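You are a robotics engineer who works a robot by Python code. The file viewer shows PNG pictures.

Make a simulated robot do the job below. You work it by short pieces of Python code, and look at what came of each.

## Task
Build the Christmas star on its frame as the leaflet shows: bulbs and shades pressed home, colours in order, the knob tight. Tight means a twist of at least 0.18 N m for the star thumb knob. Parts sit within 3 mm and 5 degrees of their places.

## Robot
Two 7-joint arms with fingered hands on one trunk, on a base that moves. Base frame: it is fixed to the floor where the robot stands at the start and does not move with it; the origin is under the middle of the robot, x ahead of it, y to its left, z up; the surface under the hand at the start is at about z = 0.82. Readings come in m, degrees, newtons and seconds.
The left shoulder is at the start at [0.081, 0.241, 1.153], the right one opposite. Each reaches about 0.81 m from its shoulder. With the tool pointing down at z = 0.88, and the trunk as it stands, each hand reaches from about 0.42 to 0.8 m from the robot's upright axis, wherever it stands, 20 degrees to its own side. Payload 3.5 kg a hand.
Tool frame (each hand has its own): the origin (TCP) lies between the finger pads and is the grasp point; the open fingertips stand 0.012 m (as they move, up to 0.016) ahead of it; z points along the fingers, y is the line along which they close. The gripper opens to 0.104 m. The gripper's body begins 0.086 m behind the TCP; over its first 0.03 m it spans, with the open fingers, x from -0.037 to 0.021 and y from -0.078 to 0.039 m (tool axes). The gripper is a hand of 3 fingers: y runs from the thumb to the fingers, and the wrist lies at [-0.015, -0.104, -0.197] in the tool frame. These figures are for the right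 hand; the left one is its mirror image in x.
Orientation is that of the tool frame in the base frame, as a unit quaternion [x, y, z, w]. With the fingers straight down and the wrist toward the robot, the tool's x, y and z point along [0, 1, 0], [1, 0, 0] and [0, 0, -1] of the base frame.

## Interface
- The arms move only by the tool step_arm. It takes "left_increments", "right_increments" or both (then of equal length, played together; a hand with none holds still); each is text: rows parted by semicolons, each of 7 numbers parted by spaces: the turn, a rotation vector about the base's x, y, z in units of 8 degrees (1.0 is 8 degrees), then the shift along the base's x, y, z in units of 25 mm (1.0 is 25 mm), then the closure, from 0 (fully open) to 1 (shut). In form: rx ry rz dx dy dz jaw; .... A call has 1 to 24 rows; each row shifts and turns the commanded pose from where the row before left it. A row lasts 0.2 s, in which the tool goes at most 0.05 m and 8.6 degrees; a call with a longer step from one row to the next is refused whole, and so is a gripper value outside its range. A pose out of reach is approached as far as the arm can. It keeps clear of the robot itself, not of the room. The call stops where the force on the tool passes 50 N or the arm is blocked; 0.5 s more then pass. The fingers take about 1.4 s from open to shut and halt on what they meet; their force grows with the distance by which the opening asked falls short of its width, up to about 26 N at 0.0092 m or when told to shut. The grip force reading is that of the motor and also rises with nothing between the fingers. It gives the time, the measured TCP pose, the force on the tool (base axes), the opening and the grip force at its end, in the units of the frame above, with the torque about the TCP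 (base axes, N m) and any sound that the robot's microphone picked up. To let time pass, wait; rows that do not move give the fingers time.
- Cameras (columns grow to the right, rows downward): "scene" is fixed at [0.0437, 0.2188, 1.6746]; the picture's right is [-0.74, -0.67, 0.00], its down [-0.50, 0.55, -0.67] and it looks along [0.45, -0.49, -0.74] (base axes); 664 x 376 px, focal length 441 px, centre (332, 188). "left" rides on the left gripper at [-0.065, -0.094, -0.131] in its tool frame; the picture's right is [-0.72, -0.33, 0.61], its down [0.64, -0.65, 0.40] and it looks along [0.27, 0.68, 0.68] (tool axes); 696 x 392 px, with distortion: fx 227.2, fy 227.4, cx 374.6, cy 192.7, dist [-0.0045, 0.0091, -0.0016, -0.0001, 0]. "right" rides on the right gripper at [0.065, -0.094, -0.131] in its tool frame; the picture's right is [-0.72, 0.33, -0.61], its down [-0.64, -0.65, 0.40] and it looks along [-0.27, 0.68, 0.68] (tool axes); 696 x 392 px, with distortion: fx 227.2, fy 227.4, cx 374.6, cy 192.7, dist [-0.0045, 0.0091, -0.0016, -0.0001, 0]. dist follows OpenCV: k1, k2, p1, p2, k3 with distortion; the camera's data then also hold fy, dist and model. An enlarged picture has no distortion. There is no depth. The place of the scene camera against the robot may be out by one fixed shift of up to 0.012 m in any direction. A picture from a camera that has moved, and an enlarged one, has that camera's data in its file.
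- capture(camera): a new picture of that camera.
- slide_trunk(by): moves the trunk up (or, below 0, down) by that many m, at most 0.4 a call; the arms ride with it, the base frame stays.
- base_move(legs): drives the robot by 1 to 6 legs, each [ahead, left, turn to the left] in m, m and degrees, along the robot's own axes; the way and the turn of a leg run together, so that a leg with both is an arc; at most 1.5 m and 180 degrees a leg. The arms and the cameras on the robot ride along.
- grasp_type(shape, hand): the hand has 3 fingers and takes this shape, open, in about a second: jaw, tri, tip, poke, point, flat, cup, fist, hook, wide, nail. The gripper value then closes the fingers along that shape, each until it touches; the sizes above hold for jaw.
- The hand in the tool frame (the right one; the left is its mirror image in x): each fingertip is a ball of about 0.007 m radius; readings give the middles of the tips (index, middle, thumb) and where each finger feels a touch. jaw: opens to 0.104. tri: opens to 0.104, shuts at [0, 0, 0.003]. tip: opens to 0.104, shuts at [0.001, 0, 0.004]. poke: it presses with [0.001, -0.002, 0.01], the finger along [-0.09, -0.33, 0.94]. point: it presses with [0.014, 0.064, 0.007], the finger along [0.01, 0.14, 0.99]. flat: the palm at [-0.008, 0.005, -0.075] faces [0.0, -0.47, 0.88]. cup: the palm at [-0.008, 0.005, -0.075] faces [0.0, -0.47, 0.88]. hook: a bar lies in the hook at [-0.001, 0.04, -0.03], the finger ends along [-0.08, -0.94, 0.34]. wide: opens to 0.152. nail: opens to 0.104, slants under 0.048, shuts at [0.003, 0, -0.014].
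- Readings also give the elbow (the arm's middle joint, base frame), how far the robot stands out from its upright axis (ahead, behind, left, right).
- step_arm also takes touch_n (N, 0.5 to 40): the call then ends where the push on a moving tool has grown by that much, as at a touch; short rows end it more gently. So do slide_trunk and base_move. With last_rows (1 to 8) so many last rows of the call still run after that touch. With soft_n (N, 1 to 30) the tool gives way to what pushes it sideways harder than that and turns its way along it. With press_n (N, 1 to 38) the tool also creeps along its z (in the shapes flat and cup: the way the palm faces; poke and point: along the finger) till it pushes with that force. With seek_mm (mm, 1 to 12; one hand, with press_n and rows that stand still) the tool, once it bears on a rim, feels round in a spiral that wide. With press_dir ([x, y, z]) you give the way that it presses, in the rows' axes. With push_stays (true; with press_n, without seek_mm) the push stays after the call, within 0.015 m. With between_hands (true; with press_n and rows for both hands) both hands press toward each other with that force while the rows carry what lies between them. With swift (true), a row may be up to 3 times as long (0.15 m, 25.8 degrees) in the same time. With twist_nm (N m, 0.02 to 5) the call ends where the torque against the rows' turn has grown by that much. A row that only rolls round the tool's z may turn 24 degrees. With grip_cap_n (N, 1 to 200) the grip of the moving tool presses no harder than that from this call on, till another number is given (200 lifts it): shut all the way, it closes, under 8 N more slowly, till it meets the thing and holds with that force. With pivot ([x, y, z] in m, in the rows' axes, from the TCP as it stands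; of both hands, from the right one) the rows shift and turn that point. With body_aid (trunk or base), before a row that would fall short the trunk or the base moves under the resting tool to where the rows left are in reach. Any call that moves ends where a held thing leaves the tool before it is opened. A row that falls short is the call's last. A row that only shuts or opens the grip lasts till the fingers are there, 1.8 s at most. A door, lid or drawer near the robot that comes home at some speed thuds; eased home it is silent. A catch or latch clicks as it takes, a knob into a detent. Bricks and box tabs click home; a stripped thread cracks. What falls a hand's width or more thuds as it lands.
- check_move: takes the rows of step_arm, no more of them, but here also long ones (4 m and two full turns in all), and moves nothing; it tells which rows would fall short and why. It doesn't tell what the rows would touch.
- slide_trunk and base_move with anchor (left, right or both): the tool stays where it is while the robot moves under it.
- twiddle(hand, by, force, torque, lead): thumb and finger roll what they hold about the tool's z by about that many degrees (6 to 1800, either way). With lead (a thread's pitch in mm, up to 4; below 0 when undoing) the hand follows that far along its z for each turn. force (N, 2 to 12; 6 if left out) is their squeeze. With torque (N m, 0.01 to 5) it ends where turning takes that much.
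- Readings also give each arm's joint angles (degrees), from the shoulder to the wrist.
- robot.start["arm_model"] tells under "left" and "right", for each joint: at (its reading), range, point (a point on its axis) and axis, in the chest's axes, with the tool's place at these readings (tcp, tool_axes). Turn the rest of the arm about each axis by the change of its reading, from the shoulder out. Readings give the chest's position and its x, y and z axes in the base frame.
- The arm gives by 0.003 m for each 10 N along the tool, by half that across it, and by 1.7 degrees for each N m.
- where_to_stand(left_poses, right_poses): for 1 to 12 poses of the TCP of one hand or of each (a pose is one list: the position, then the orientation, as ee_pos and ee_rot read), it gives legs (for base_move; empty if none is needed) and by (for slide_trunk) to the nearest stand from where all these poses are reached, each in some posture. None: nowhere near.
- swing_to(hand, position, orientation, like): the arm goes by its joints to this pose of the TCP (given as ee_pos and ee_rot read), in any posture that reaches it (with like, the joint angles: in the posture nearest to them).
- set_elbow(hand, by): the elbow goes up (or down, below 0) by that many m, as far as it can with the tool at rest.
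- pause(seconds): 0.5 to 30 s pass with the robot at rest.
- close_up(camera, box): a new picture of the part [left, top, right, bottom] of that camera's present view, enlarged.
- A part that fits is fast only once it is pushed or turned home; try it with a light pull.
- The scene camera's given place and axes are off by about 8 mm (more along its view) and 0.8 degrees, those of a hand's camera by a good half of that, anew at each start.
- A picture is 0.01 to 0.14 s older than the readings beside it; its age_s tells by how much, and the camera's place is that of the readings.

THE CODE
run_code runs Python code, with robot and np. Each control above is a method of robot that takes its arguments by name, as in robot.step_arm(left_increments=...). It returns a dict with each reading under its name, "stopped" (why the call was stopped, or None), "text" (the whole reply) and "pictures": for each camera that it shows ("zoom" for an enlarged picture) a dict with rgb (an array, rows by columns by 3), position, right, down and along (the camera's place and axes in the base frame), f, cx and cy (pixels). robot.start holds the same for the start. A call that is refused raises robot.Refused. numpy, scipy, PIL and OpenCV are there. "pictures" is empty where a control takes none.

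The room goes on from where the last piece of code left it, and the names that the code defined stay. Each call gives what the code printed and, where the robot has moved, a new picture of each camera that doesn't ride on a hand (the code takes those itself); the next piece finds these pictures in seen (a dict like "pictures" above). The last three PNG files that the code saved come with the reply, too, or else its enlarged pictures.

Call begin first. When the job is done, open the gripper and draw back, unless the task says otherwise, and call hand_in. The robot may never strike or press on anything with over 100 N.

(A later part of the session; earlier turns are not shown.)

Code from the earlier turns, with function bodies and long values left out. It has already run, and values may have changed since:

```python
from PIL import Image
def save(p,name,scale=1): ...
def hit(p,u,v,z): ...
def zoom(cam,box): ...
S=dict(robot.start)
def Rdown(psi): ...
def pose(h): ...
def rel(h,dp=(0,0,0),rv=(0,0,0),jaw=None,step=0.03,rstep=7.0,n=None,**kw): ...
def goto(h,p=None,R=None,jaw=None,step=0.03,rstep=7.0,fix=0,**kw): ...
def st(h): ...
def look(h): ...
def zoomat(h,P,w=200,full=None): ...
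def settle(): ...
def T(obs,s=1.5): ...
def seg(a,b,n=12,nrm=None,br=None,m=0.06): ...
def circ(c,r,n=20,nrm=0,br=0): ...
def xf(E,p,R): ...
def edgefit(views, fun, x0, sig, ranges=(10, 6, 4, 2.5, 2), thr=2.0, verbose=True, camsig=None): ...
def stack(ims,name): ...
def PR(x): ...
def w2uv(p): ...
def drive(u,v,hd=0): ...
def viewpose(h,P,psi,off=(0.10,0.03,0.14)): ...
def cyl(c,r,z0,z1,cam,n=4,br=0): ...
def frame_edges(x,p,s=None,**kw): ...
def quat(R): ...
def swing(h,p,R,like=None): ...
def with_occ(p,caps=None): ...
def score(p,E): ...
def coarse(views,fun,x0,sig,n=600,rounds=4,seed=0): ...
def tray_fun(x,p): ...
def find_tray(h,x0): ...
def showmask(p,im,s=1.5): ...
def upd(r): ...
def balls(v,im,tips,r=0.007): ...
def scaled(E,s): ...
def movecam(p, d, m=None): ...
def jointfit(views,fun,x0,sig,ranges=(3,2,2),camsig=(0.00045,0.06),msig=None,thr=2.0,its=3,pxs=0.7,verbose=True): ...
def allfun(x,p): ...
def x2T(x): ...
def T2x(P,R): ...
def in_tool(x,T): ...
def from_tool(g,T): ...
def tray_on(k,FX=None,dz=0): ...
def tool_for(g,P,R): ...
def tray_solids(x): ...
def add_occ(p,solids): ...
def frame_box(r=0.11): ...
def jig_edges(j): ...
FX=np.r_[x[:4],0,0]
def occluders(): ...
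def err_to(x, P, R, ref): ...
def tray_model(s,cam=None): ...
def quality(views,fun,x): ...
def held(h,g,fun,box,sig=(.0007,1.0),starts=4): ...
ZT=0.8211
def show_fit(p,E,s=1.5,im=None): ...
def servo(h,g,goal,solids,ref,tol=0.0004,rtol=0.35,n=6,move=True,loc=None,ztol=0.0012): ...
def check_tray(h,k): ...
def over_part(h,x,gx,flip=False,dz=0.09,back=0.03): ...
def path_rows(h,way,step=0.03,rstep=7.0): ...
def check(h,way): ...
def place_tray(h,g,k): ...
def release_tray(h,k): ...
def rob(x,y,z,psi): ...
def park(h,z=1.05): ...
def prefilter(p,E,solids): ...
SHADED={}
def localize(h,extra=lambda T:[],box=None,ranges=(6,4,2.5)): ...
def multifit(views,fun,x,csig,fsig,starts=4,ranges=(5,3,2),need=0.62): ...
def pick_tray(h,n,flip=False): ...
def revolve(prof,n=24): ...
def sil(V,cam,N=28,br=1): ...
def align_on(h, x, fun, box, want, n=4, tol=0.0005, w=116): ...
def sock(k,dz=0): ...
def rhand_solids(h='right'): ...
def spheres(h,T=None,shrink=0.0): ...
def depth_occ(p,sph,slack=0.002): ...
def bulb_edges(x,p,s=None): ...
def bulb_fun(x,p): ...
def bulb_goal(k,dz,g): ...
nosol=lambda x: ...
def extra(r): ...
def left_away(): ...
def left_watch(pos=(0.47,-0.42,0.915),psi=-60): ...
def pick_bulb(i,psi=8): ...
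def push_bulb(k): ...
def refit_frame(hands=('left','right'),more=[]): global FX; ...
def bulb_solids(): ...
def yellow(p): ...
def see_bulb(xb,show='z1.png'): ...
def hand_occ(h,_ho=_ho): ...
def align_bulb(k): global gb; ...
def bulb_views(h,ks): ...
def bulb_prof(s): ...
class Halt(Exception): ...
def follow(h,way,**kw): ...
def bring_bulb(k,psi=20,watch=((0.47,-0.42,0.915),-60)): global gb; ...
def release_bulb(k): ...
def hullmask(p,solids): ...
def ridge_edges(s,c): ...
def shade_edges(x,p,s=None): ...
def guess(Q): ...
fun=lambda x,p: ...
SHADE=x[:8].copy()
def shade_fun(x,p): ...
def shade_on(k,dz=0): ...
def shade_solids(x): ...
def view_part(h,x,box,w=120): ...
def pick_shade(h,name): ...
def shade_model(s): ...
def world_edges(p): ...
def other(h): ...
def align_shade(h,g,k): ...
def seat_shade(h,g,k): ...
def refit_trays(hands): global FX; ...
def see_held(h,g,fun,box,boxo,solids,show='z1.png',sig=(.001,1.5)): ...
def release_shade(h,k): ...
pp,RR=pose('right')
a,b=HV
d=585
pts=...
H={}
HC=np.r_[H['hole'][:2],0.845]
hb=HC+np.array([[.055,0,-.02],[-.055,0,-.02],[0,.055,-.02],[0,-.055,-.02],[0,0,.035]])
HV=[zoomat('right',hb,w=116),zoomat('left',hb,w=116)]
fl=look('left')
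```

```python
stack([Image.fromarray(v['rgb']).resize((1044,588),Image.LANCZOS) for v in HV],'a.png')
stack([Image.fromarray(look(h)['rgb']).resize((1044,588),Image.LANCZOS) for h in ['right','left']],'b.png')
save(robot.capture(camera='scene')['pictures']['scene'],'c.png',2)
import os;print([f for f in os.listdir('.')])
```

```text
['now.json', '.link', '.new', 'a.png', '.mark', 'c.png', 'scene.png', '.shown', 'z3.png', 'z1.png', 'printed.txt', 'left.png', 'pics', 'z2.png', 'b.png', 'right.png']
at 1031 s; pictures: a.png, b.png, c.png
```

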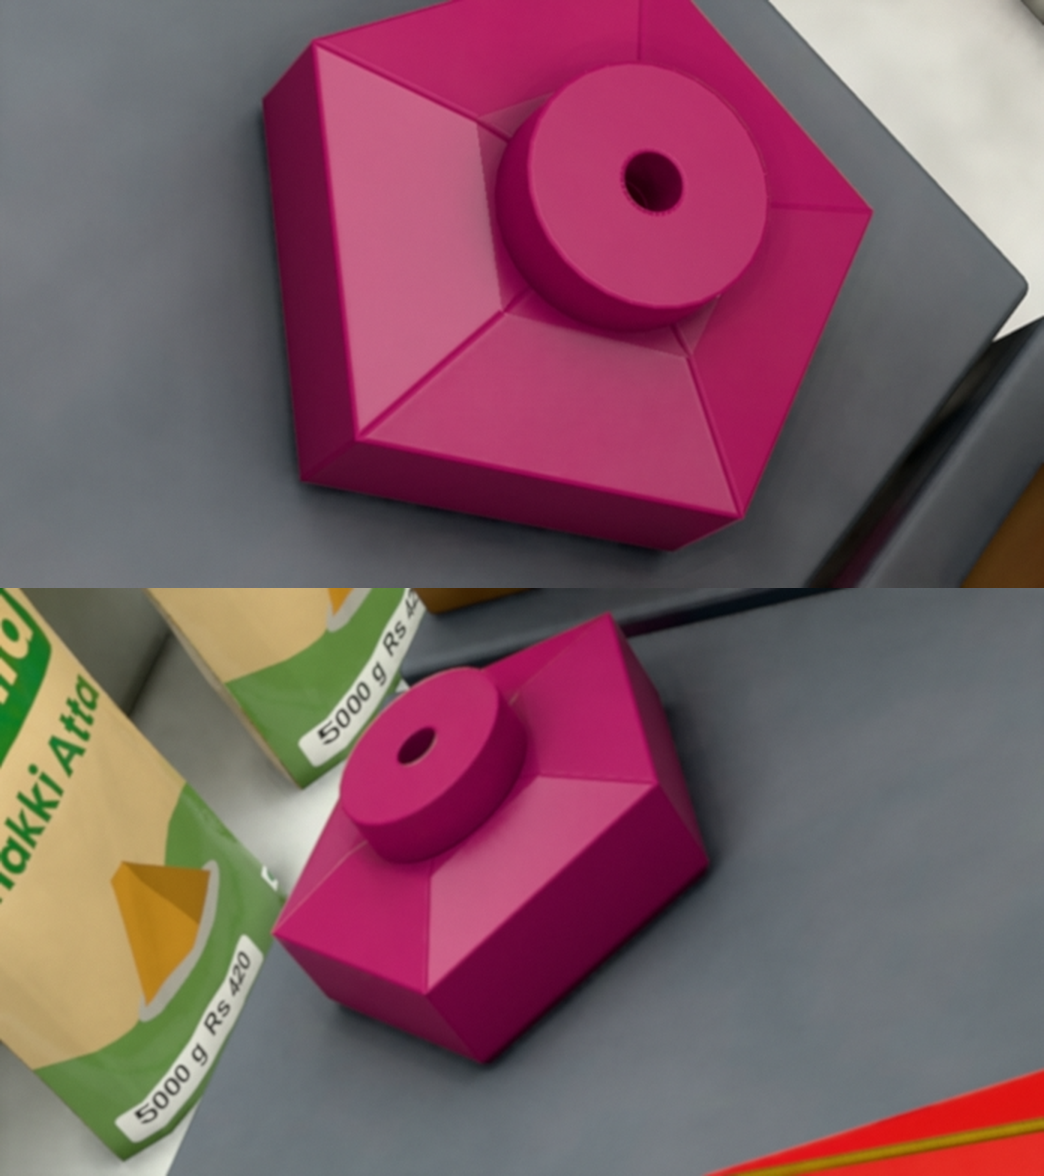

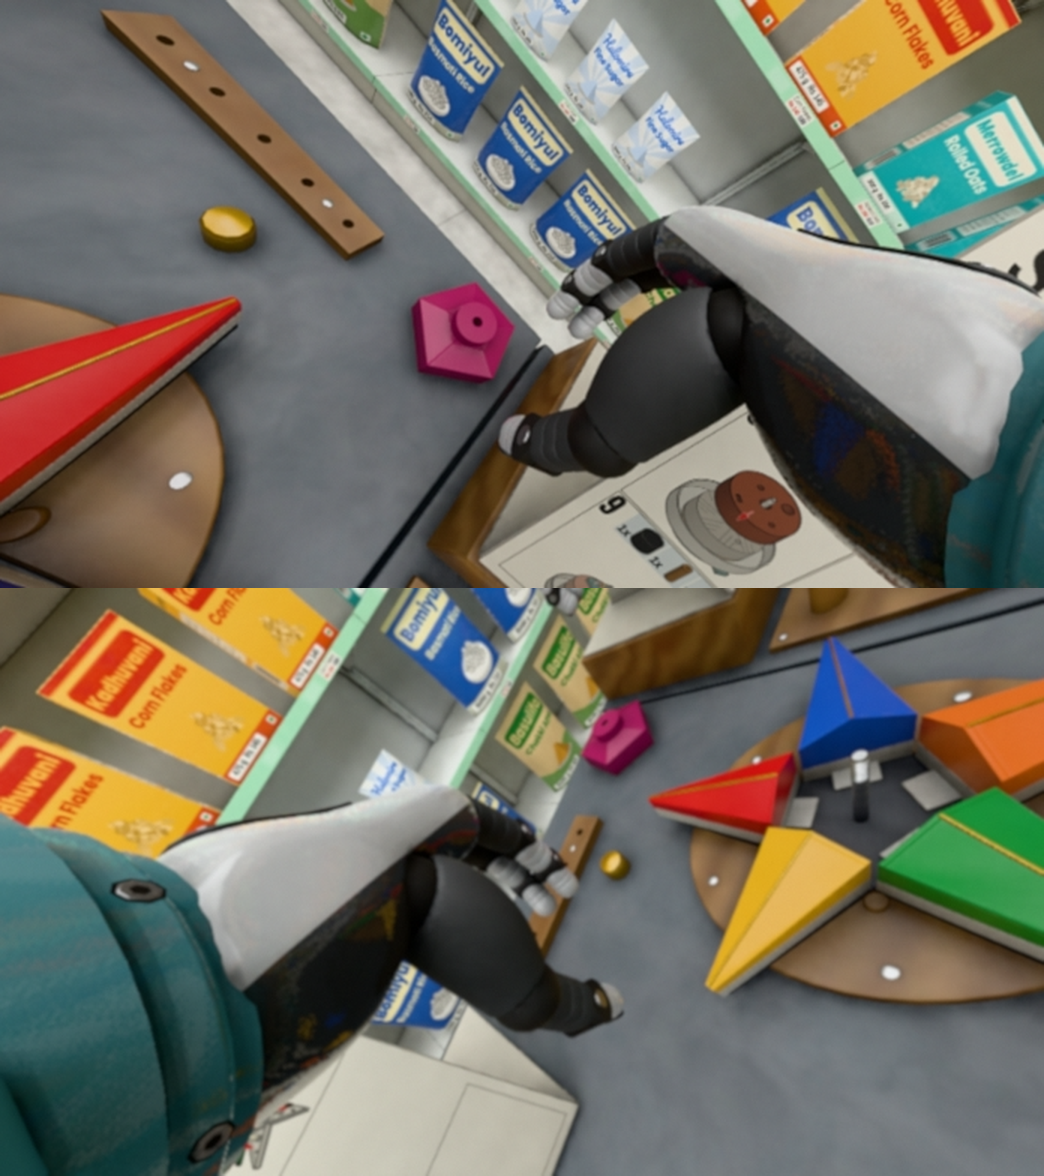

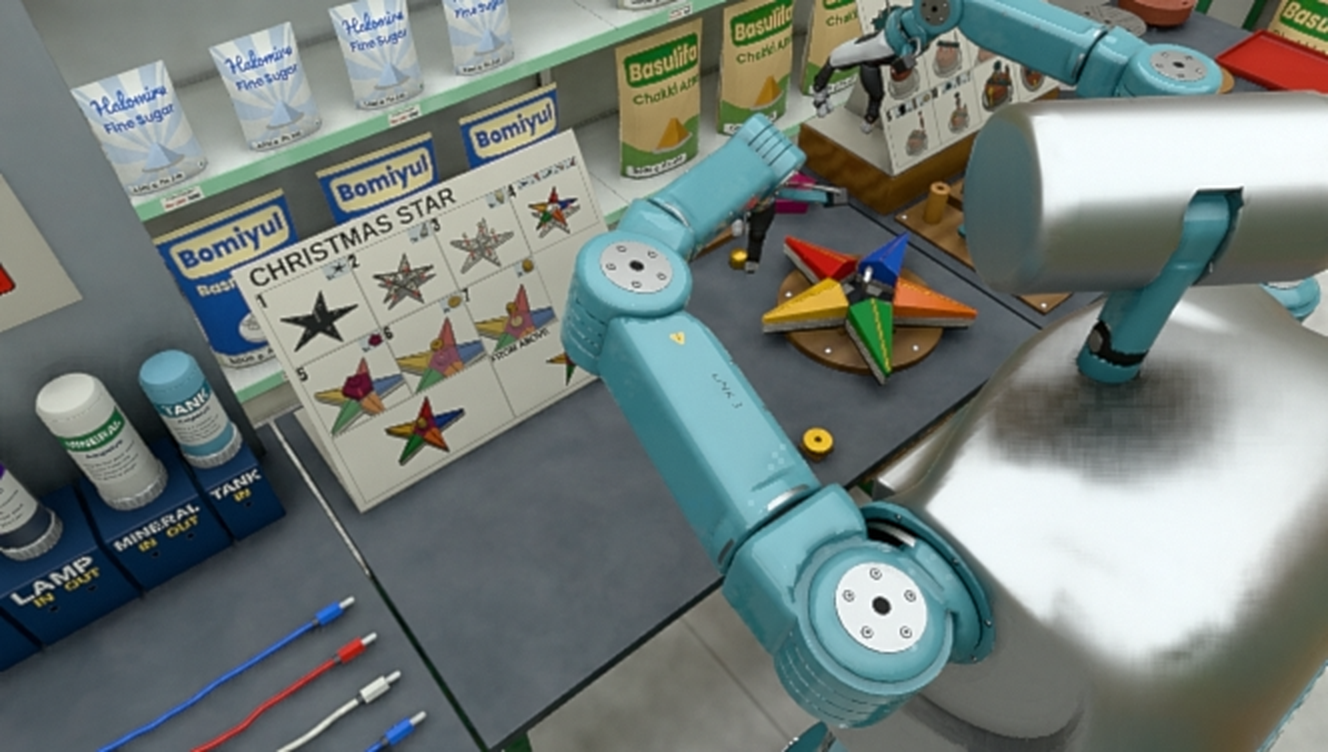

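```python
z=zoom('scene',[140,120,300,240]);save(z,'a.png',2)
# hub model: origin at the centre of the table contact, x toward a face normal
HUB=np.array([0.0486,0.0019,0.0255,0.0241,0.0323,0.0175,0.0436,0.0045])
def hub_edges(x,p,D=None):
    Rc,z0,z1,Ri,z2,rb,z3,rh=HUB if D is None else D
    P,R=PR(x);cam=R.T@(p['position']-P);E=[]
    cor=lambda r,k,z:np.array([r*np.cos(np.radians(36+72*k)),r*np.sin(np.radians(36+72*k)),z])
    for k in range(5):
        n=np.array([np.cos(np.radians(72*k)),np.sin(np.radians(72*k)),0])
        E.append(seg(cor(Rc,k-1,z0),cor(Rc,k,z0),10,n))
        E.append(seg(cor(Rc,k-1,z1),cor(Rc,k,z1),12))
        E.append(seg(cor(Rc,k,z0),cor(Rc,k,z1),5,cor(1,k,0)+0.0*n,m=0.12))
        E.append(seg(cor(Rc,k,z1),cor(Ri,k,z2),5,m=0.12))
    E.append(circ([0,0,z3],rb,28));E.append(circ([0,0,z3],rh,12));E.append(cyl([0,0],rb,z2,z3,cam,3))
    E=np.vstack(E)
    # drop what the boss hides
    d=cam-E[:,:3];t=np.clip(-(E[:,:2]*d[:,:2]).sum(1)/(d[:,:2]**2).sum(1),0,1)
    hid=np.zeros(len(E),bool)
    for s in np.linspace(0.01,0.25,40):
        Q=E[:,:3]+d*s;hid|=(np.linalg.norm(Q[:,:2],axis=1)<rb-0.0006)&(Q[:,2]<z3-0.0004)&(Q[:,2]>z2)
    E[hid,6:9]=-d[hid]/np.linalg.norm(d[hid],axis=1)[:,None]
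    return xf(E,P,R)
x0=np.r_[0.6494,-0.7820,ZT,-12.3,0,0,HUB]
x,sd,vs,info=jointfit(HV,lambda x,p:hub_edges(x[:6],p,x[6:]),x0,[.001,.001,0,1,0,0]+[.001]*8,ranges=(8,5,3,2))
print(x.round(4),sd.round(4))
stack([show_fit(p,hub_edges(x[:6],p,x[6:])) for p in vs],'b.png')
```

```text
inl ['104/144', '126/159'] med 0.31
[ 6.49600e-01 -7.81700e-01  8.21100e-01 -1.23371e+01  0.00000e+00
  0.00000e+00  4.91000e-02  2.50000e-03  2.55000e-02  2.37000e-02
  3.03000e-02  1.87000e-02  4.33000e-02  4.50000e-03] [0.0004 0.0004 0.     0.0668 0.     0.     0.0001 0.0004 0.0004 0.001
 0.0004 0.     0.0004 0.0001]
at 1031 s; pictures: a.png, b.png
```

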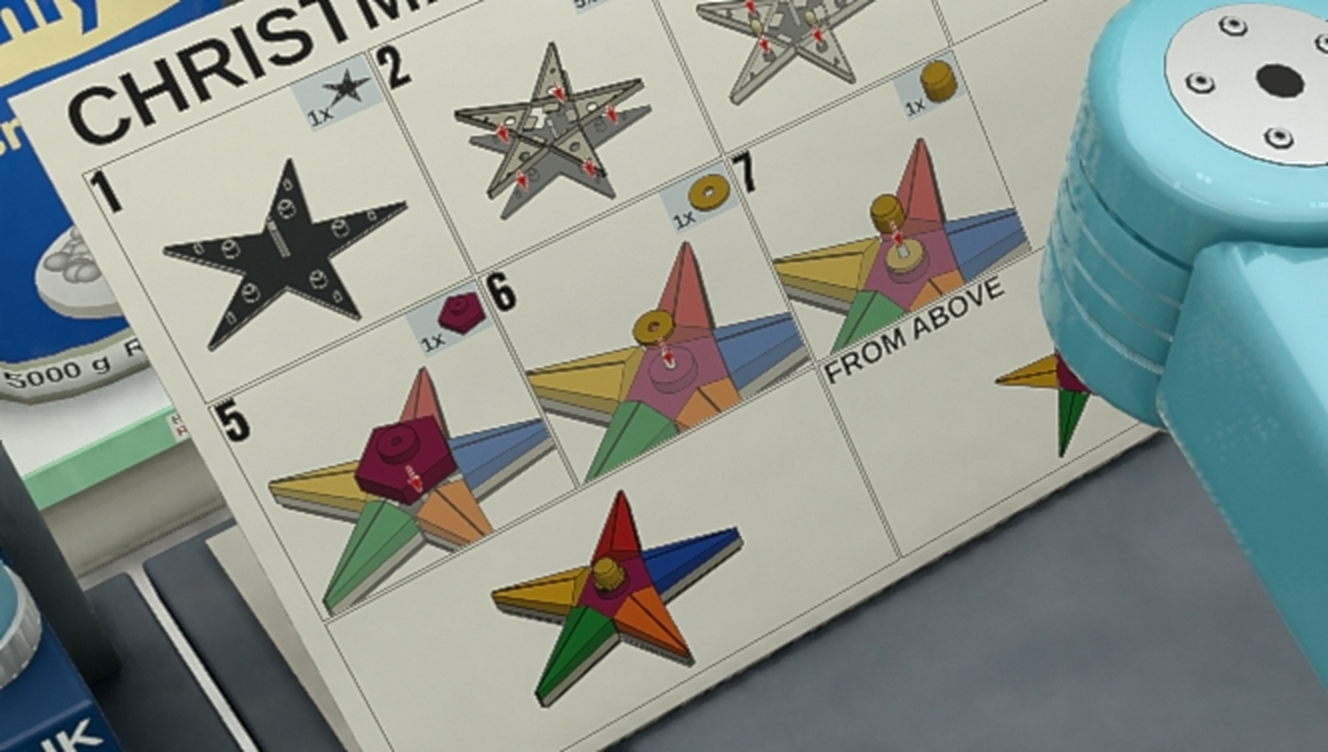

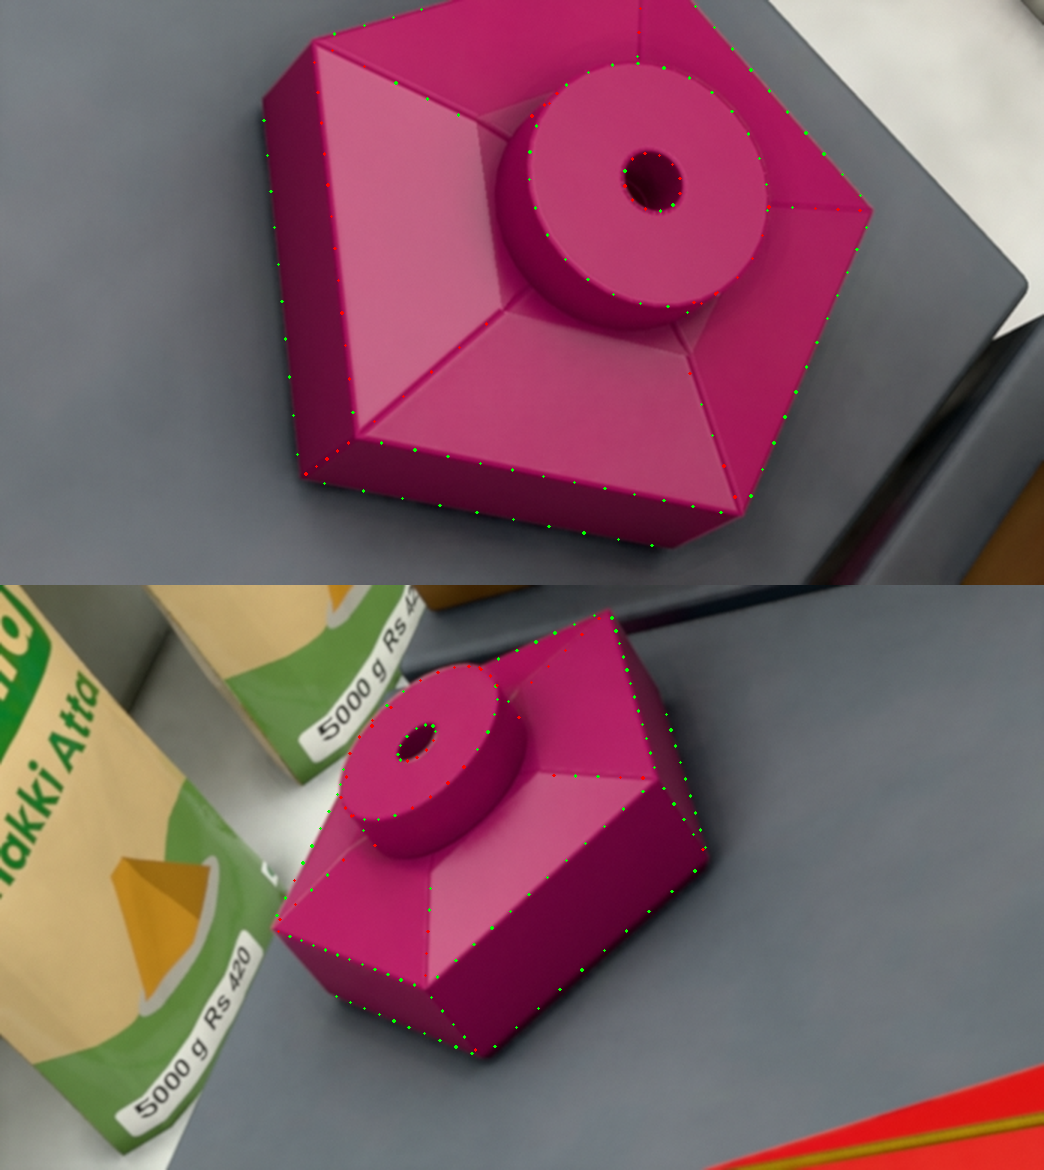

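```python
HUB=np.array([0.0491,0.0025,0.0255,0.0237,0.0310,0.0187,0.0433,0.0045]);XH=x[:6].copy()
R_=look('right');L_=look('left');C_=robot.capture(camera='scene')['pictures']['scene']
for p,u,v in [(R_,430,547),(R_,500,450),(L_,610,697-588),(L_,752,660-588)]:
    print(hit(p,u/1.5,v/1.5,ZT).round(3))
print(T([(R_,483,562),(C_,895*0.75,172*0.75)]))
print(T([(R_,595,340),(L_,585,662-588)]))
print(S['right_elbow'],S['right_joint angles'])
z=zoom('scene',[370,0,560,110]);save(z,'a.png',1.6)
```

```text
[ 0.507 -0.853  0.821]
[ 0.587 -0.872  0.821]
[ 0.697 -0.886  0.821]
[ 0.506 -0.852  0.821]
(array([ 0.52165331, -0.83926033,  0.90434348]), np.float64(0.018029325253336566))
(array([ 0.70013689, -0.88565861,  0.88652783]), np.float64(0.0016860246591714372))
[0.1926, -0.7782, 1.1709] [105.3, 52.3, -93.1, 60.5, 92.7, -55.6, -0.7]
at 1031 s; pictures: a.png
```

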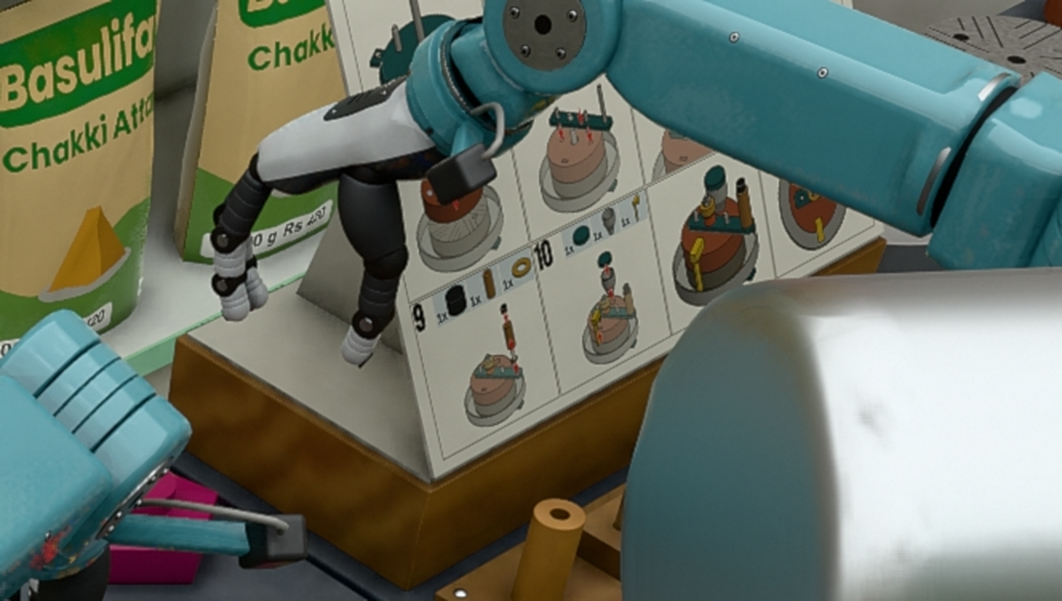

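```python
print({k:v for k,v in S.items() if 'tip' in k or 'touch' in k})
for psi in (-8,0):
    print(check('right',[(np.array([0.60,-0.775,0.97]),Rdown(psi)),(np.array([0.6496,-0.7817,0.93]),Rdown(psi)),(np.array([0.6496,-0.7817,0.864]),Rdown(psi)),(np.array([0.6496,-0.7817,0.97]),Rdown(psi)),(np.array([0.415,-0.6345,0.975]),Rdown(psi+2.6)),(np.array([0.415,-0.6345,0.884]),Rdown(psi+2.6))]))
print(SHADE)
```

```text
{'left_fingertips': [[-0.0081, 0.0343, 0.0035], [0.0087, 0.0343, 0.0039], [0.0007, -0.0345, 0.0034]], 'right_fingertips': [[0.009, 0.0344, 0.004], [-0.0082, 0.0339, 0.0041], [0.0005, -0.0363, 0.0028]]}
check: every row is in reach
right fingertips at the last pose, as now bent (base frame): [[0.449, -0.627, 0.88], [0.448, -0.644, 0.88], [0.379, -0.63, 0.881]]
{'stopped': None, 'text': 'every row is in reach\nright fingertips at the last pose, as now bent (base frame): [[0.449, -0.627, 0.88], [0.448, -0.644, 0.88], [0.379, -0.63, 0.881]]', 'every row is in reach': '', 'right fingertips at the last pose, as now bent (base frame)': [[0.449, -0.627, 0.88], [0.448, -0.644, 0.88], [0.379, -0.63, 0.881]], 'pictures': {}}
check: right hand would fall short: row 3, 4 (row 3: the arm is stretched; short by 0.034 m and 0.0 degrees; another posture of the arm reaches the last pose; with body_aid the robot looks for a place from which the rows are in reach)
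right fingertips at the last pose, as now bent (base frame): [[0.448, -0.623, 0.88], [0.449, -0.64, 0.88], [0.379, -0.635, 0.881]]
{'stopped': None, 'text': 'right hand would fall short: row 3, 4 (row 3: the arm is stretched; short by 0.034 m and 0.0 degrees; another posture of the arm reaches the last pose; with body_aid the robot looks for a place from which the rows are in reach)\nright fingertips at the last pose, as now bent (base frame): [[0.448, -0.623, 0.88], [0.449, -0.64, 0.88], [0.379, -0.635, 0.881]]', 'right hand would fall short': 'row 3, 4 (row 3: the arm is stretched; short by 0.034 m and 0.0 degrees; another posture of the arm reaches the last pose; with body_aid the robot looks for a place from which the rows are in reach)', 'right fingertips at the last pose, as now bent (base frame)': [[0.448, -0.623, 0.88], [0.449, -0.64, 0.88], [0.379, -0.635, 0.881]], 'pictures': {}}
[0.10876974 0.0284348  0.00287698 0.02224922 0.03589901 0.01134375
 0.01325003 0.00019239]
at 1031 s; pictures: scene
```

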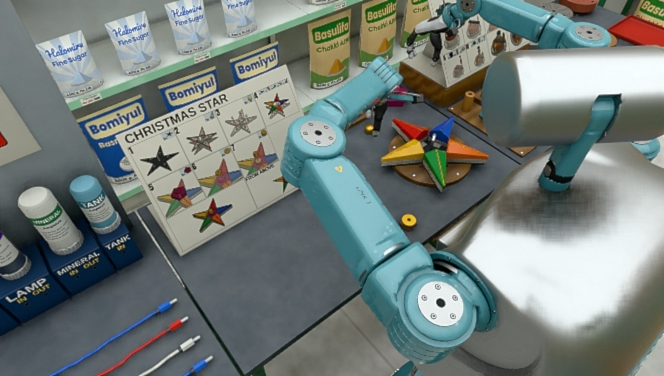

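```python
left_away()
follow('right',[(np.array([0.53,-0.69,1.0]),Rdown(-6))])
drive(0.05,-0.345)
st('right');st('left')
for psi in (-6,0):
    r=check('right',[(np.array([0.60,-0.775,0.97]),Rdown(psi)),(np.array([0.6496,-0.7817,0.93]),Rdown(psi)),(np.array([0.6496,-0.7817,0.864]),Rdown(psi)),(np.array([0.6496,-0.7817,0.97]),Rdown(psi)),(np.array([0.415,-0.6345,0.975]),Rdown(psi+2.6)),(np.array([0.415,-0.6345,0.884]),Rdown(psi+2.6))])
```

```text
left q [119.6, 54.8, -101.5, 137.0, 72.1, -60.1, 53.9] elbow [0.3271, 0.1405, 1.2159]
right q [109.4, 58.4, -96.4, 95.3, 73.4, -61.3, 39.0] elbow [0.1649, -0.7984, 1.1858]
base [-0.0104, -0.3521, -9.4] [ 0.049 -0.349] None
right t 1037.3 p [ 0.5338 -0.7602  1.0006] yaw -6.32 tilt 0.26 F [0.5, -0.1, 0.2] M [0.03, 0.01, 0.0] gap 0.0518 grip 0.1
left t 1037.3 p [ 0.4227 -0.2907  1.0004] yaw -45.23 tilt 0.26 F [-0.2, 0.0, -0.9] M [0.01, -0.02, 0.02] gap 0.0521 grip 0.0
check: every row is in reach
right fingertips at the last pose, as now bent (base frame): [[0.448, -0.628, 0.88], [0.447, -0.645, 0.88], [0.378, -0.633, 0.88]]
check: every row is in reach
right fingertips at the last pose, as now bent (base frame): [[0.447, -0.625, 0.88], [0.448, -0.642, 0.88], [0.378, -0.637, 0.88]]
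at 1037 s; pictures: scene
```

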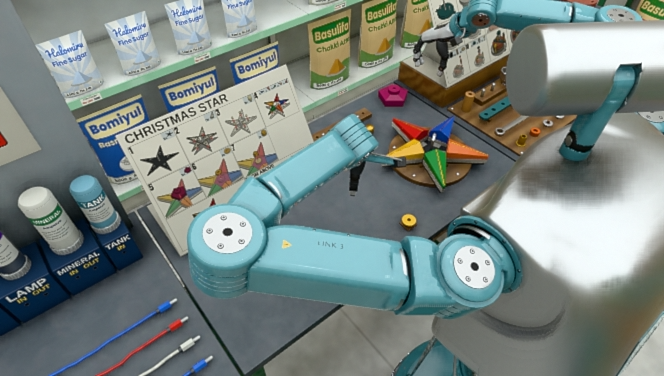

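```python
PS=-12.3
follow('right',[(np.array([0.60,-0.765,0.96]),Rdown(PS)),(np.array([0.6496,-0.7817,0.90]),Rdown(PS))],touch_n=5)
HBX=np.array([[a,b,c] for a in(-.047,.047) for b in(-.047,.047) for c in(0,.04)])
hub_fun=lambda x,p:hub_edges(x,p)
def view_hub(h,x,w=116):
    P,R=PR(x);pts=P+np.array([[.05*np.cos(a),.05*np.sin(a),z] for a in np.radians(np.arange(36,360,72)) for z in(0,.03)]+[[0,0,.045]])@R.T
    v=zoomat(h,pts,w=w);return depth_occ(v,[spheres(h,v['T'])])
settle();v=view_hub('right',XH)
x=multifit([v],hub_fun,XH,[.002,.002,0.0005,1,0.1,0.1],[.003,.003,.001,2,0.01,0.01]);print(x.round(4),v['T'][0].round(4))
show_fit(v,hub_fun(x,v)).save('a.png');XH2=x
```

```text
right q [95.6, 34.2, -96.5, 51.8, 76.3, -47.1, 28.1] elbow [0.2672, -0.7878, 1.1392]
 q [73, 73, 72, 72] of 137 POOR FIT
[  0.6502  -0.782    0.8202 -11.9073  -0.1678  -0.0966] [ 0.6494 -0.7846  0.8993]
at 1045 s; pictures: scene, a.png
```

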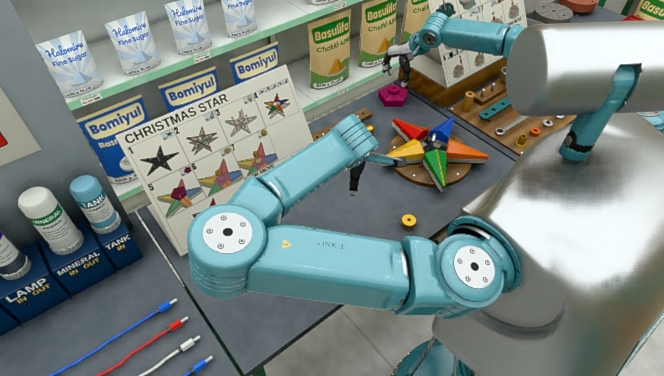

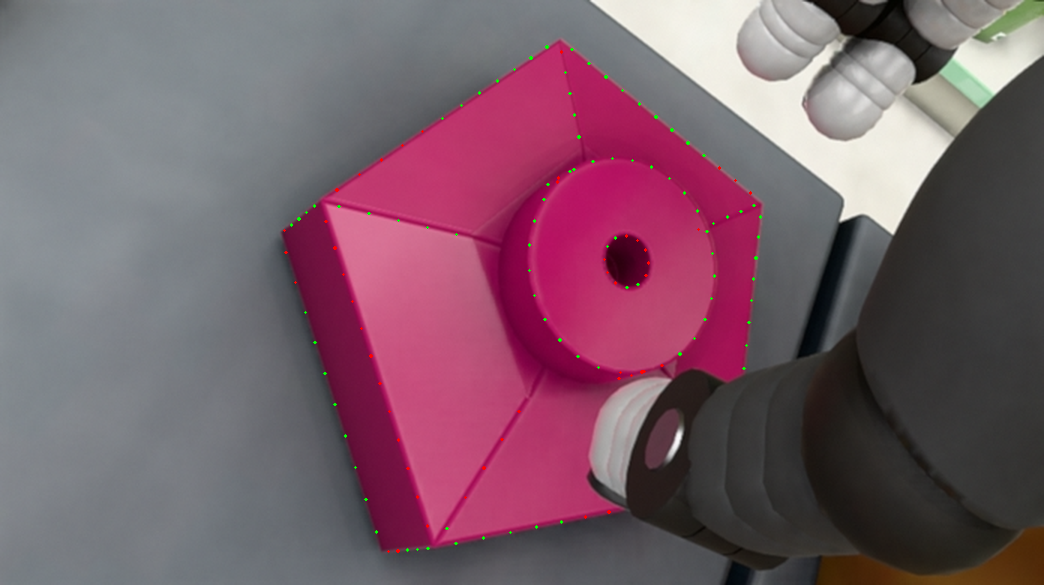

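```python
def hub_edges(x,p,D=None):
    Rc,z0,z1,Ri,z2,rb,z3,rh,z1n,rbn=HUB if D is None else D
    P,R=PR(x);cam=R.T@(p['position']-P);E=[]
    cor=lambda r,k,z:np.array([r*np.cos(np.radians(36+72*k)),r*np.sin(np.radians(36+72*k)),z])
    for k in range(5):
        n=np.array([np.cos(np.radians(72*k)),np.sin(np.radians(72*k)),0]);near=(cam@n-0.04)/np.linalg.norm(cam)>0.03
        E.append(seg(cor(Rc,k-1,z0),cor(Rc,k,z0),10,n))
        zz=z1n if near else z1
        E.append(seg(cor(Rc,k-1,zz),cor(Rc,k,zz),12))
        E.append(seg(cor(Rc,k,z0),cor(Rc,k,z1),5,cor(1,k,0),m=0.12))
    c=circ([0,0,z3],rb,28);d=c[:,:2]/rb;nr=d@cam[:2]>rb;c[nr,:2]=d[nr]*rbn
    E.append(c);E.append(circ([0,0,z3],rh,12,br=1));E.append(cyl([0,0],rb,z2,z3,cam,3))
    E=np.vstack(E);d=cam-E[:,:3];hid=np.zeros(len(E),bool)
    for s in np.linspace(0.01,0.25,25):
        Q=E[:,:3]+d*s;hid|=(np.linalg.norm(Q[:,:2],axis=1)<rb-0.0006)&(Q[:,2]<z3-0.0004)&(Q[:,2]>z2)
    E[hid,6:9]=-d[hid]/np.linalg.norm(d[hid],axis=1)[:,None]
    return xf(E,P,R)
HUB=np.array([0.0491,0.0025,0.0255,0.0237,0.0310,0.0187,0.0433,0.0044,0.0258,0.0185])
HV3=HV+[v]
x0=np.r_[0.6498,-0.7818,ZT,-12.2,0,0,HUB]
x,sd,vs,info=jointfit(HV3,lambda x,p:hub_edges(x[:6],p,x[6:]),x0,[.001,.001,0,1,0,0]+[.001]*10,ranges=(6,5,3,2),camsig=(0.0007,0.1))
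print(x.round(4),info['d'].round(4));HUB=x[6:].copy()
stack([show_fit(p,hub_edges(x[:6],p,x[6:])) for p in vs[1:]],'b.png')
x=multifit([v],hub_fun,XH,[.002,.002,0.0005,1,0.1,0.1],[.003,.003,.001,2,0.01,0.01]);print(x.round(4),v['T'][0].round(4));XH2=x
```

```text
inl ['100/121', '119/145', '98/117'] med 0.29
[ 6.50000e-01 -7.81800e-01  8.21100e-01 -1.22948e+01  0.00000e+00
  0.00000e+00  4.93000e-02  2.20000e-03  2.49000e-02  2.37000e-02
  3.10000e-02  1.84000e-02  4.30000e-02  4.50000e-03  2.53000e-02
  1.90000e-02] [[-0.0004  0.0001  0.0003  0.     -0.0011 -0.    ]
 [ 0.0007 -0.0005 -0.0001  0.0023  0.0011  0.0014]
 [-0.0003  0.0004  0.0006 -0.0002 -0.0013 -0.0004]]
 q [79, 78, 78, 76] of 117 
[  0.6502  -0.7822   0.8205 -12.264    0.18    -0.0287] [ 0.6494 -0.7846  0.8993]
at 1045 s; pictures: b.png
```

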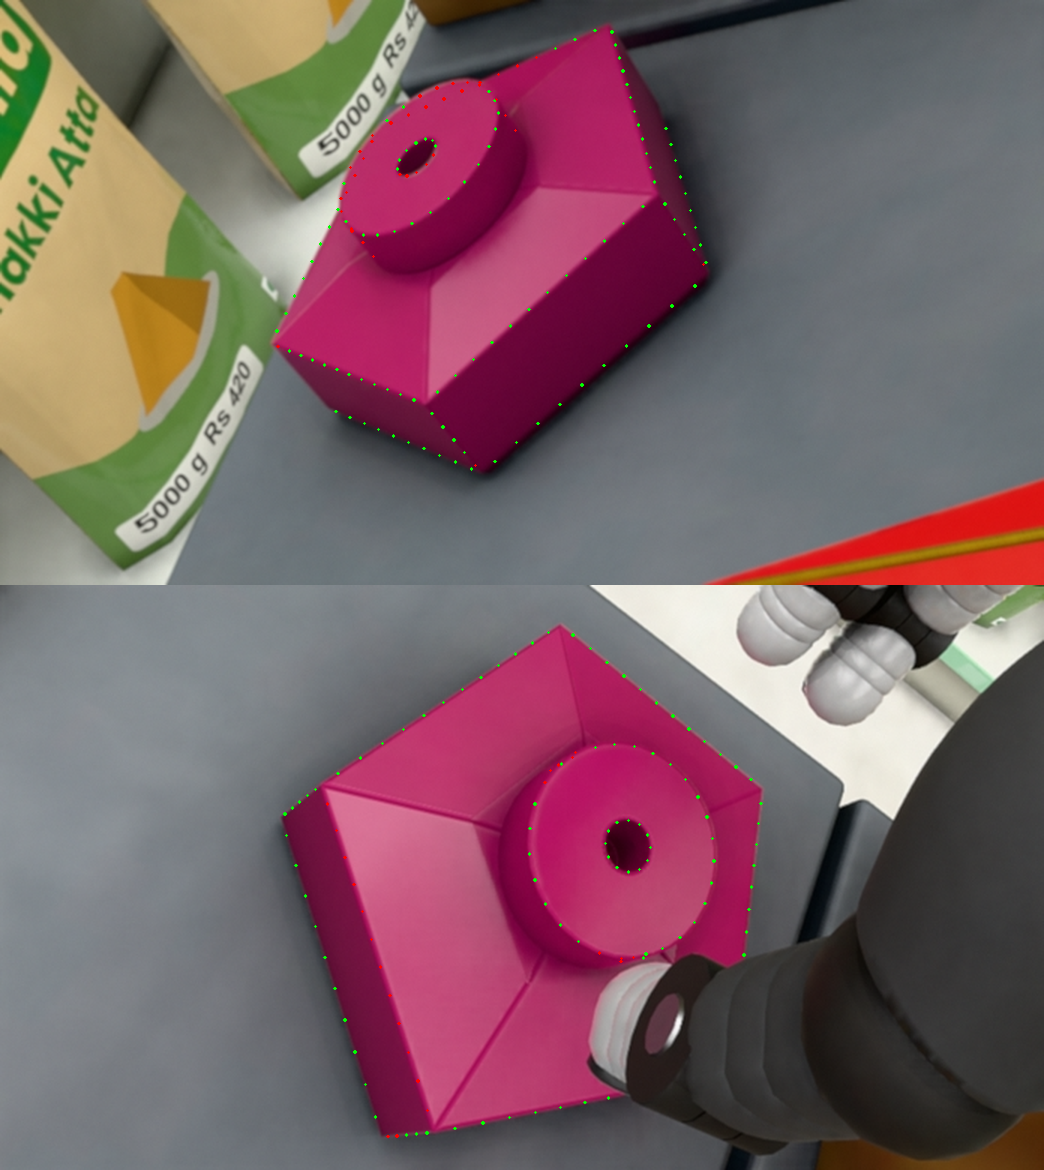

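```python
Rg=Rdown(PS);c=np.r_[XH2[:2],0]+Rg[:,1]*0.001
goto('right',np.r_[c[:2],0.880],Rg,step=0.01,fix=2);st('right')
r=goto('right',np.r_[c[:2],0.8643],Rg,step=0.005,touch_n=3);settle();st('right')
v=view_hub('right',XH2);x=multifit([v],hub_fun,XH2,[.001,.001,0.0005,1,0.1,0.1],[.003,.003,.001,2,0.01,0.01]);g=in_tool(x,v['T']);print(x.round(4),(g[0]*1000).round(2),'boss top in tool',((g[0]+g[1]@[0,0,HUB[6]])*1000).round(2))
show_fit(v,hub_fun(x,v)).save('a.png');gH=g
```

```text
right t 1047.0 p [ 0.6495 -0.7839  0.878 ] yaw -12.18 tilt 0.26 F [0.1, 0.4, -0.1] M [-0.02, 0.01, 0.0] gap 0.0518 grip 0.1
right t 1048.5 p [ 0.6534 -0.7821  0.8668] yaw -12.75 tilt 0.26 F [0.9, -0.4, -0.8] M [0.0, -0.02, 0.01] gap 0.0518 grip 0.0
 q [58, 56, 56, 54] of 95 POOR FIT
[  0.6513  -0.7815   0.8215 -12.1464   0.1806  -0.0283] [ 0.28 -1.82 45.05] boss top in tool [ 0.12 -1.76  2.  ]
at 1049 s; pictures: scene, a.png
```

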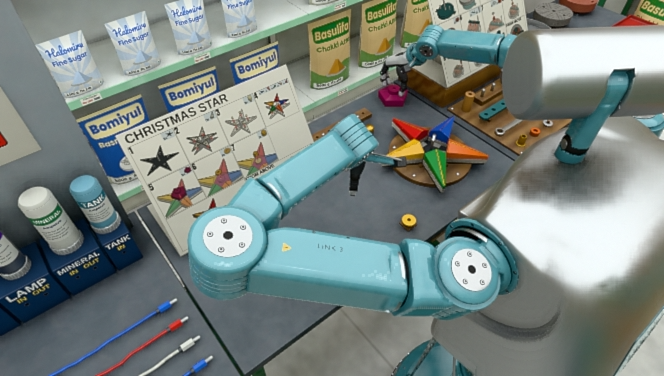

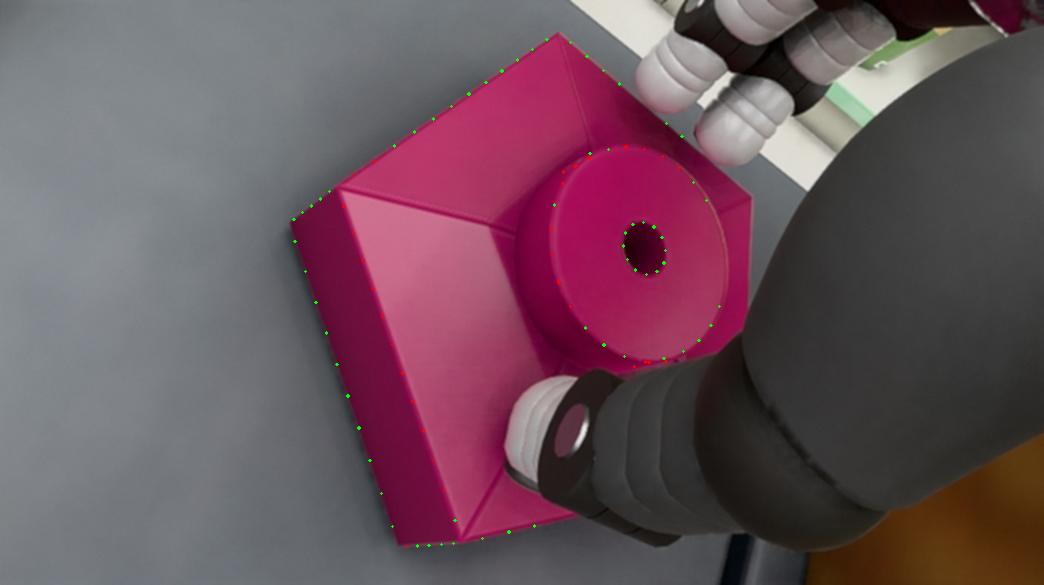

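```python
r=rel('right',[-0.0005,0,-0.0027],step=0.003);settle();st('right')
v=view_hub('right',XH2);x=edgefit([v],hub_fun,from_tool((gH[0]+[0,0,-0.0027],gH[1]),v['T']),[.003,.003,.002,2,0.01,0.01],ranges=(14,9,5,3,2))[0];g=in_tool(x,v['T']);print(x.round(4),(g[0]*1000).round(2),'boss top in tool',((g[0]+g[1]@[0,0,HUB[6]])*1000).round(2))
show_fit(v,hub_fun(x,v)).save('a.png');gH=g
```

```text
right t 1049.7 p [ 0.6518 -0.783   0.862 ] yaw -12.75 tilt 0.26 F [0.4, 1.1, 0.7] M [0.0, -0.02, 0.01] gap 0.0518 grip 0.0
edges 90 of 91 inl 72 med 0.55
[  0.6502  -0.7822   0.8207 -12.2459   0.1618  -0.0447] [ 0.37 -1.56 41.37] boss top in tool [ 0.21 -1.5  -1.68]
at 1050 s; pictures: scene, a.png
```

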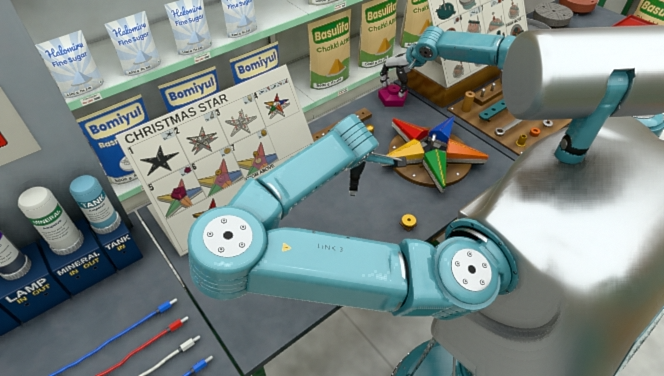

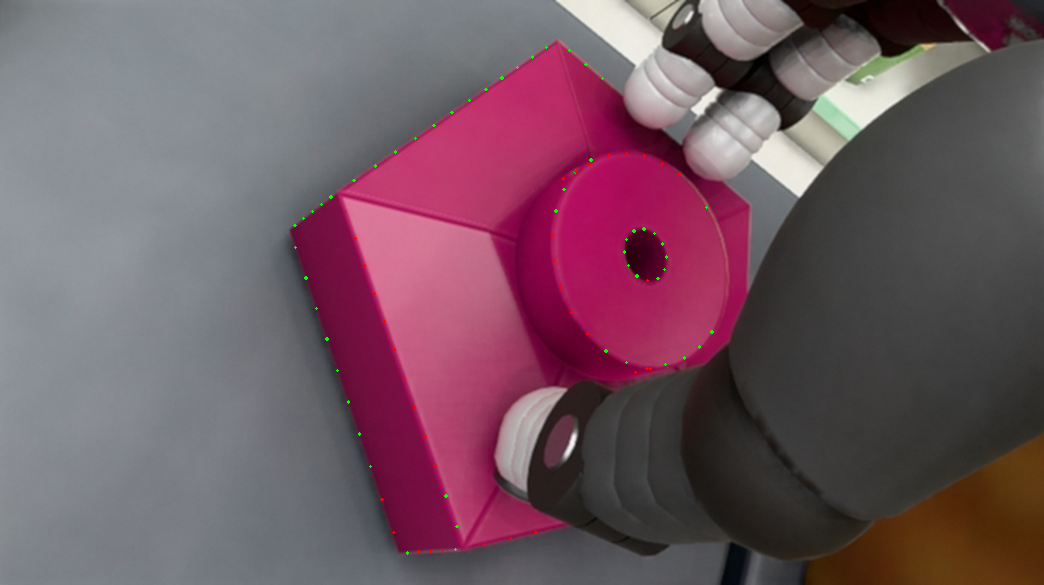

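```python
rel('right',[0,0,0.0008]);st('right')
r=rel('right',jaw=1.0,n=1,grip_cap_n=8);settle();st('right');print(S['right_fingertips'],extra(r))
def see_hub(g,show='a.png'):
    v=view_hub('right',from_tool(g,pose('right')));x0=from_tool(g,v['T'])
    best=[]
    for s in range(4):
        xs=x0 if s==0 else coarse([v],hub_fun,x0,[.001]*3+[1.5]*3,n=200,seed=s)
        x=edgefit([v],hub_fun,xs,[.002,.002,.002,3,3,3],ranges=(14,9,5,3,2) if s%2==0 else (5,3,2),verbose=False)[0];best.append((quality([v],hub_fun,x),x))
    best.sort(key=lambda a:-a[0]);x=best[0][1];g2=in_tool(x,v['T'])
    print([round(b[0]) for b in best],x.round(4),'in tool',(g2[0]*1000).round(2),'axis',g2[1][:,2].round(4));show_fit(v,hub_fun(x,v)).save(show);return g2,x
gH,x=see_hub(gH)
r=rel('right',[0,0,0.02],step=0.006);settle();st('right');print(extra(r))
gH,x=see_hub(gH,'b.png')
```

```text
right t 1050.3 p [ 0.6526 -0.7837  0.8633] yaw -12.75 tilt 0.26 F [1.0, 0.1, -0.2] M [0.0, 0.02, 0.01] gap 0.0518 grip 0.1
right t 1052.1 p [ 0.6528 -0.7832  0.8637] yaw -12.75 tilt 0.16 F [0.1, 0.6, 1.0] M [-0.01, -0.06, 0.03] gap 0.0298 grip 8.1
[[0.0095, 0.0217, 0.0035], [-0.0082, 0.0207, 0.0046], [0.0, -0.0241, 0.0026]] ["right joints allow a turn about the tool's z of: [50.0, -20.0]"]
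[56, 56, 56, 56] [  0.652   -0.782    0.8214 -13.3168   0.9097   0.2938] in tool [ 0.78 -1.25 42.6 ] axis [-0.0097  0.0165 -0.9998]
right t 1053.6 p [ 0.6512 -0.7826  0.8831] yaw -12.75 tilt 0.26 F [-0.2, 0.0, -0.3] M [-0.02, -0.04, 0.01] gap 0.0298 grip 8.1
["right joints allow a turn about the tool's z of: [50.0, -30.0]"]
[54, 52, 52, 52] [  0.6504  -0.7815   0.8401 -13.2887   1.22     0.8989] in tool [ 1.12 -1.21 42.8 ] axis [-0.0207  0.0203 -0.9996]
at 1054 s; pictures: scene, a.png, b.png
```

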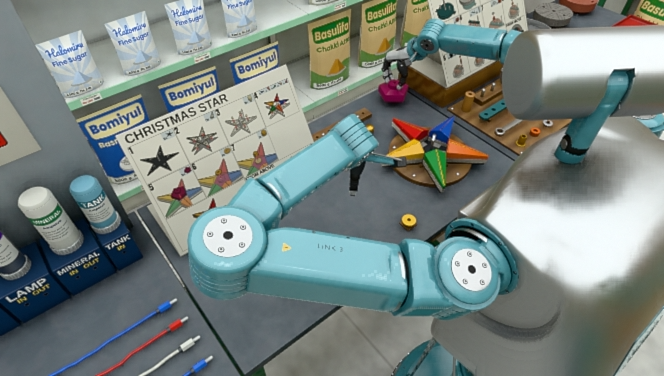

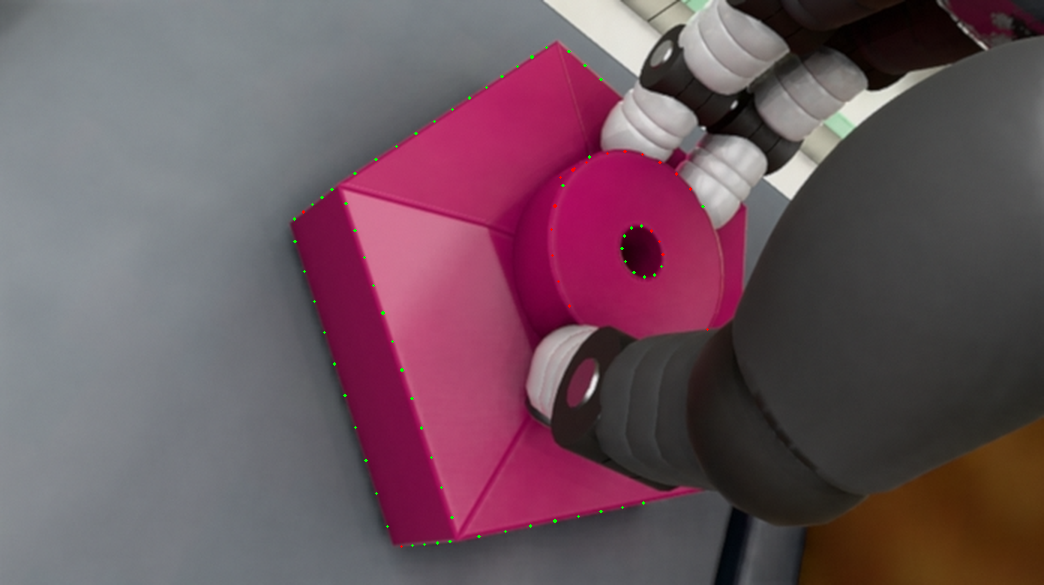

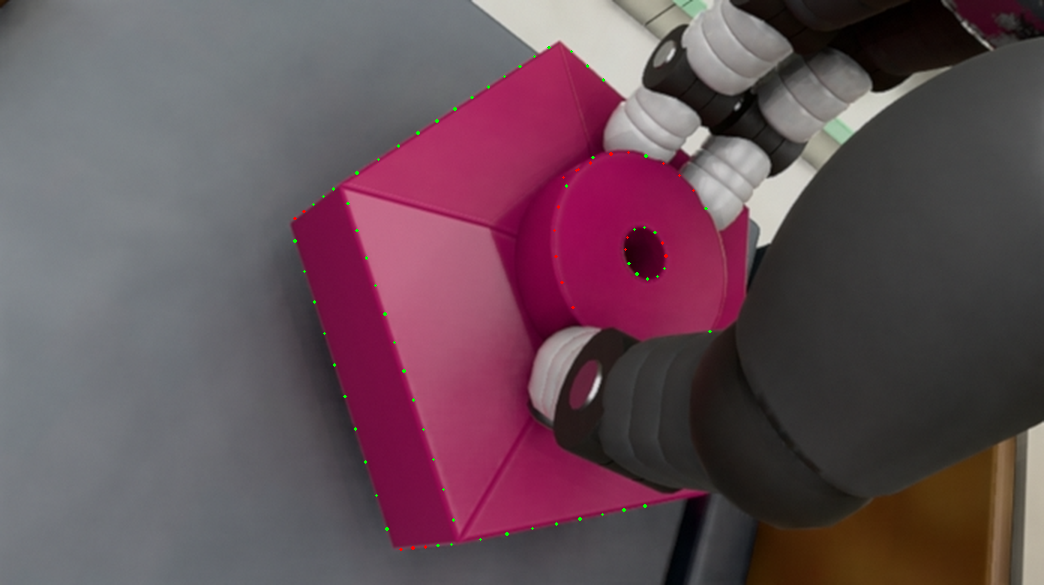

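```python
follow('right',[(np.array([0.635,-0.772,0.972]),Rdown(PS))],step=0.015)
follow('right',[(np.array([0.4160,-0.6347,0.972]),Rdown(-9.0))],step=0.02)
gH,x=see_hub(gH,'b.png')
left_watch((0.49,-0.45,0.905),-60)
st('left');st('right')
save(look('left'),'a.png',1.5)
```

```text
right q [103.8, 38.8, -94.6, 62.8, 75.2, -57.0, 32.5] elbow [0.254, -0.8064, 1.169]
right q [110.1, 59.3, -97.8, 133.6, 58.3, -78.0, 78.4] elbow [0.1639, -0.8694, 1.1804]
[58, 58, 58, 58] [ 0.4156 -0.6316  0.9316 -9.0062  0.1729  2.0134] in tool [ 2.32 -0.92 42.65] axis [-0.0369  0.0054 -0.9993]
left q [111.7, 31.8, -102.1, 112.4, 74.7, -49.3, 38.4] elbow [0.3966, -0.0356, 1.1965]
left q [104.1, 23.4, -104.0, 101.9, 68.8, -45.9, 38.7] elbow [0.4093, -0.0804, 1.1639]
left t 1064.4 p [ 0.4883 -0.4482  0.9055] yaw -59.73 tilt 0.32 F [-0.2, -0.3, 0.9] M [0.0, 0.01, 0.02] gap 0.0521 grip 0.1
right t 1064.4 p [ 0.4169 -0.6334  0.9735] yaw -8.92 tilt 0.23 F [0.3, 0.1, 0.4] M [0.02, 0.05, 0.02] gap 0.0299 grip 8.2
at 1064 s; pictures: scene, b.png, a.png
```

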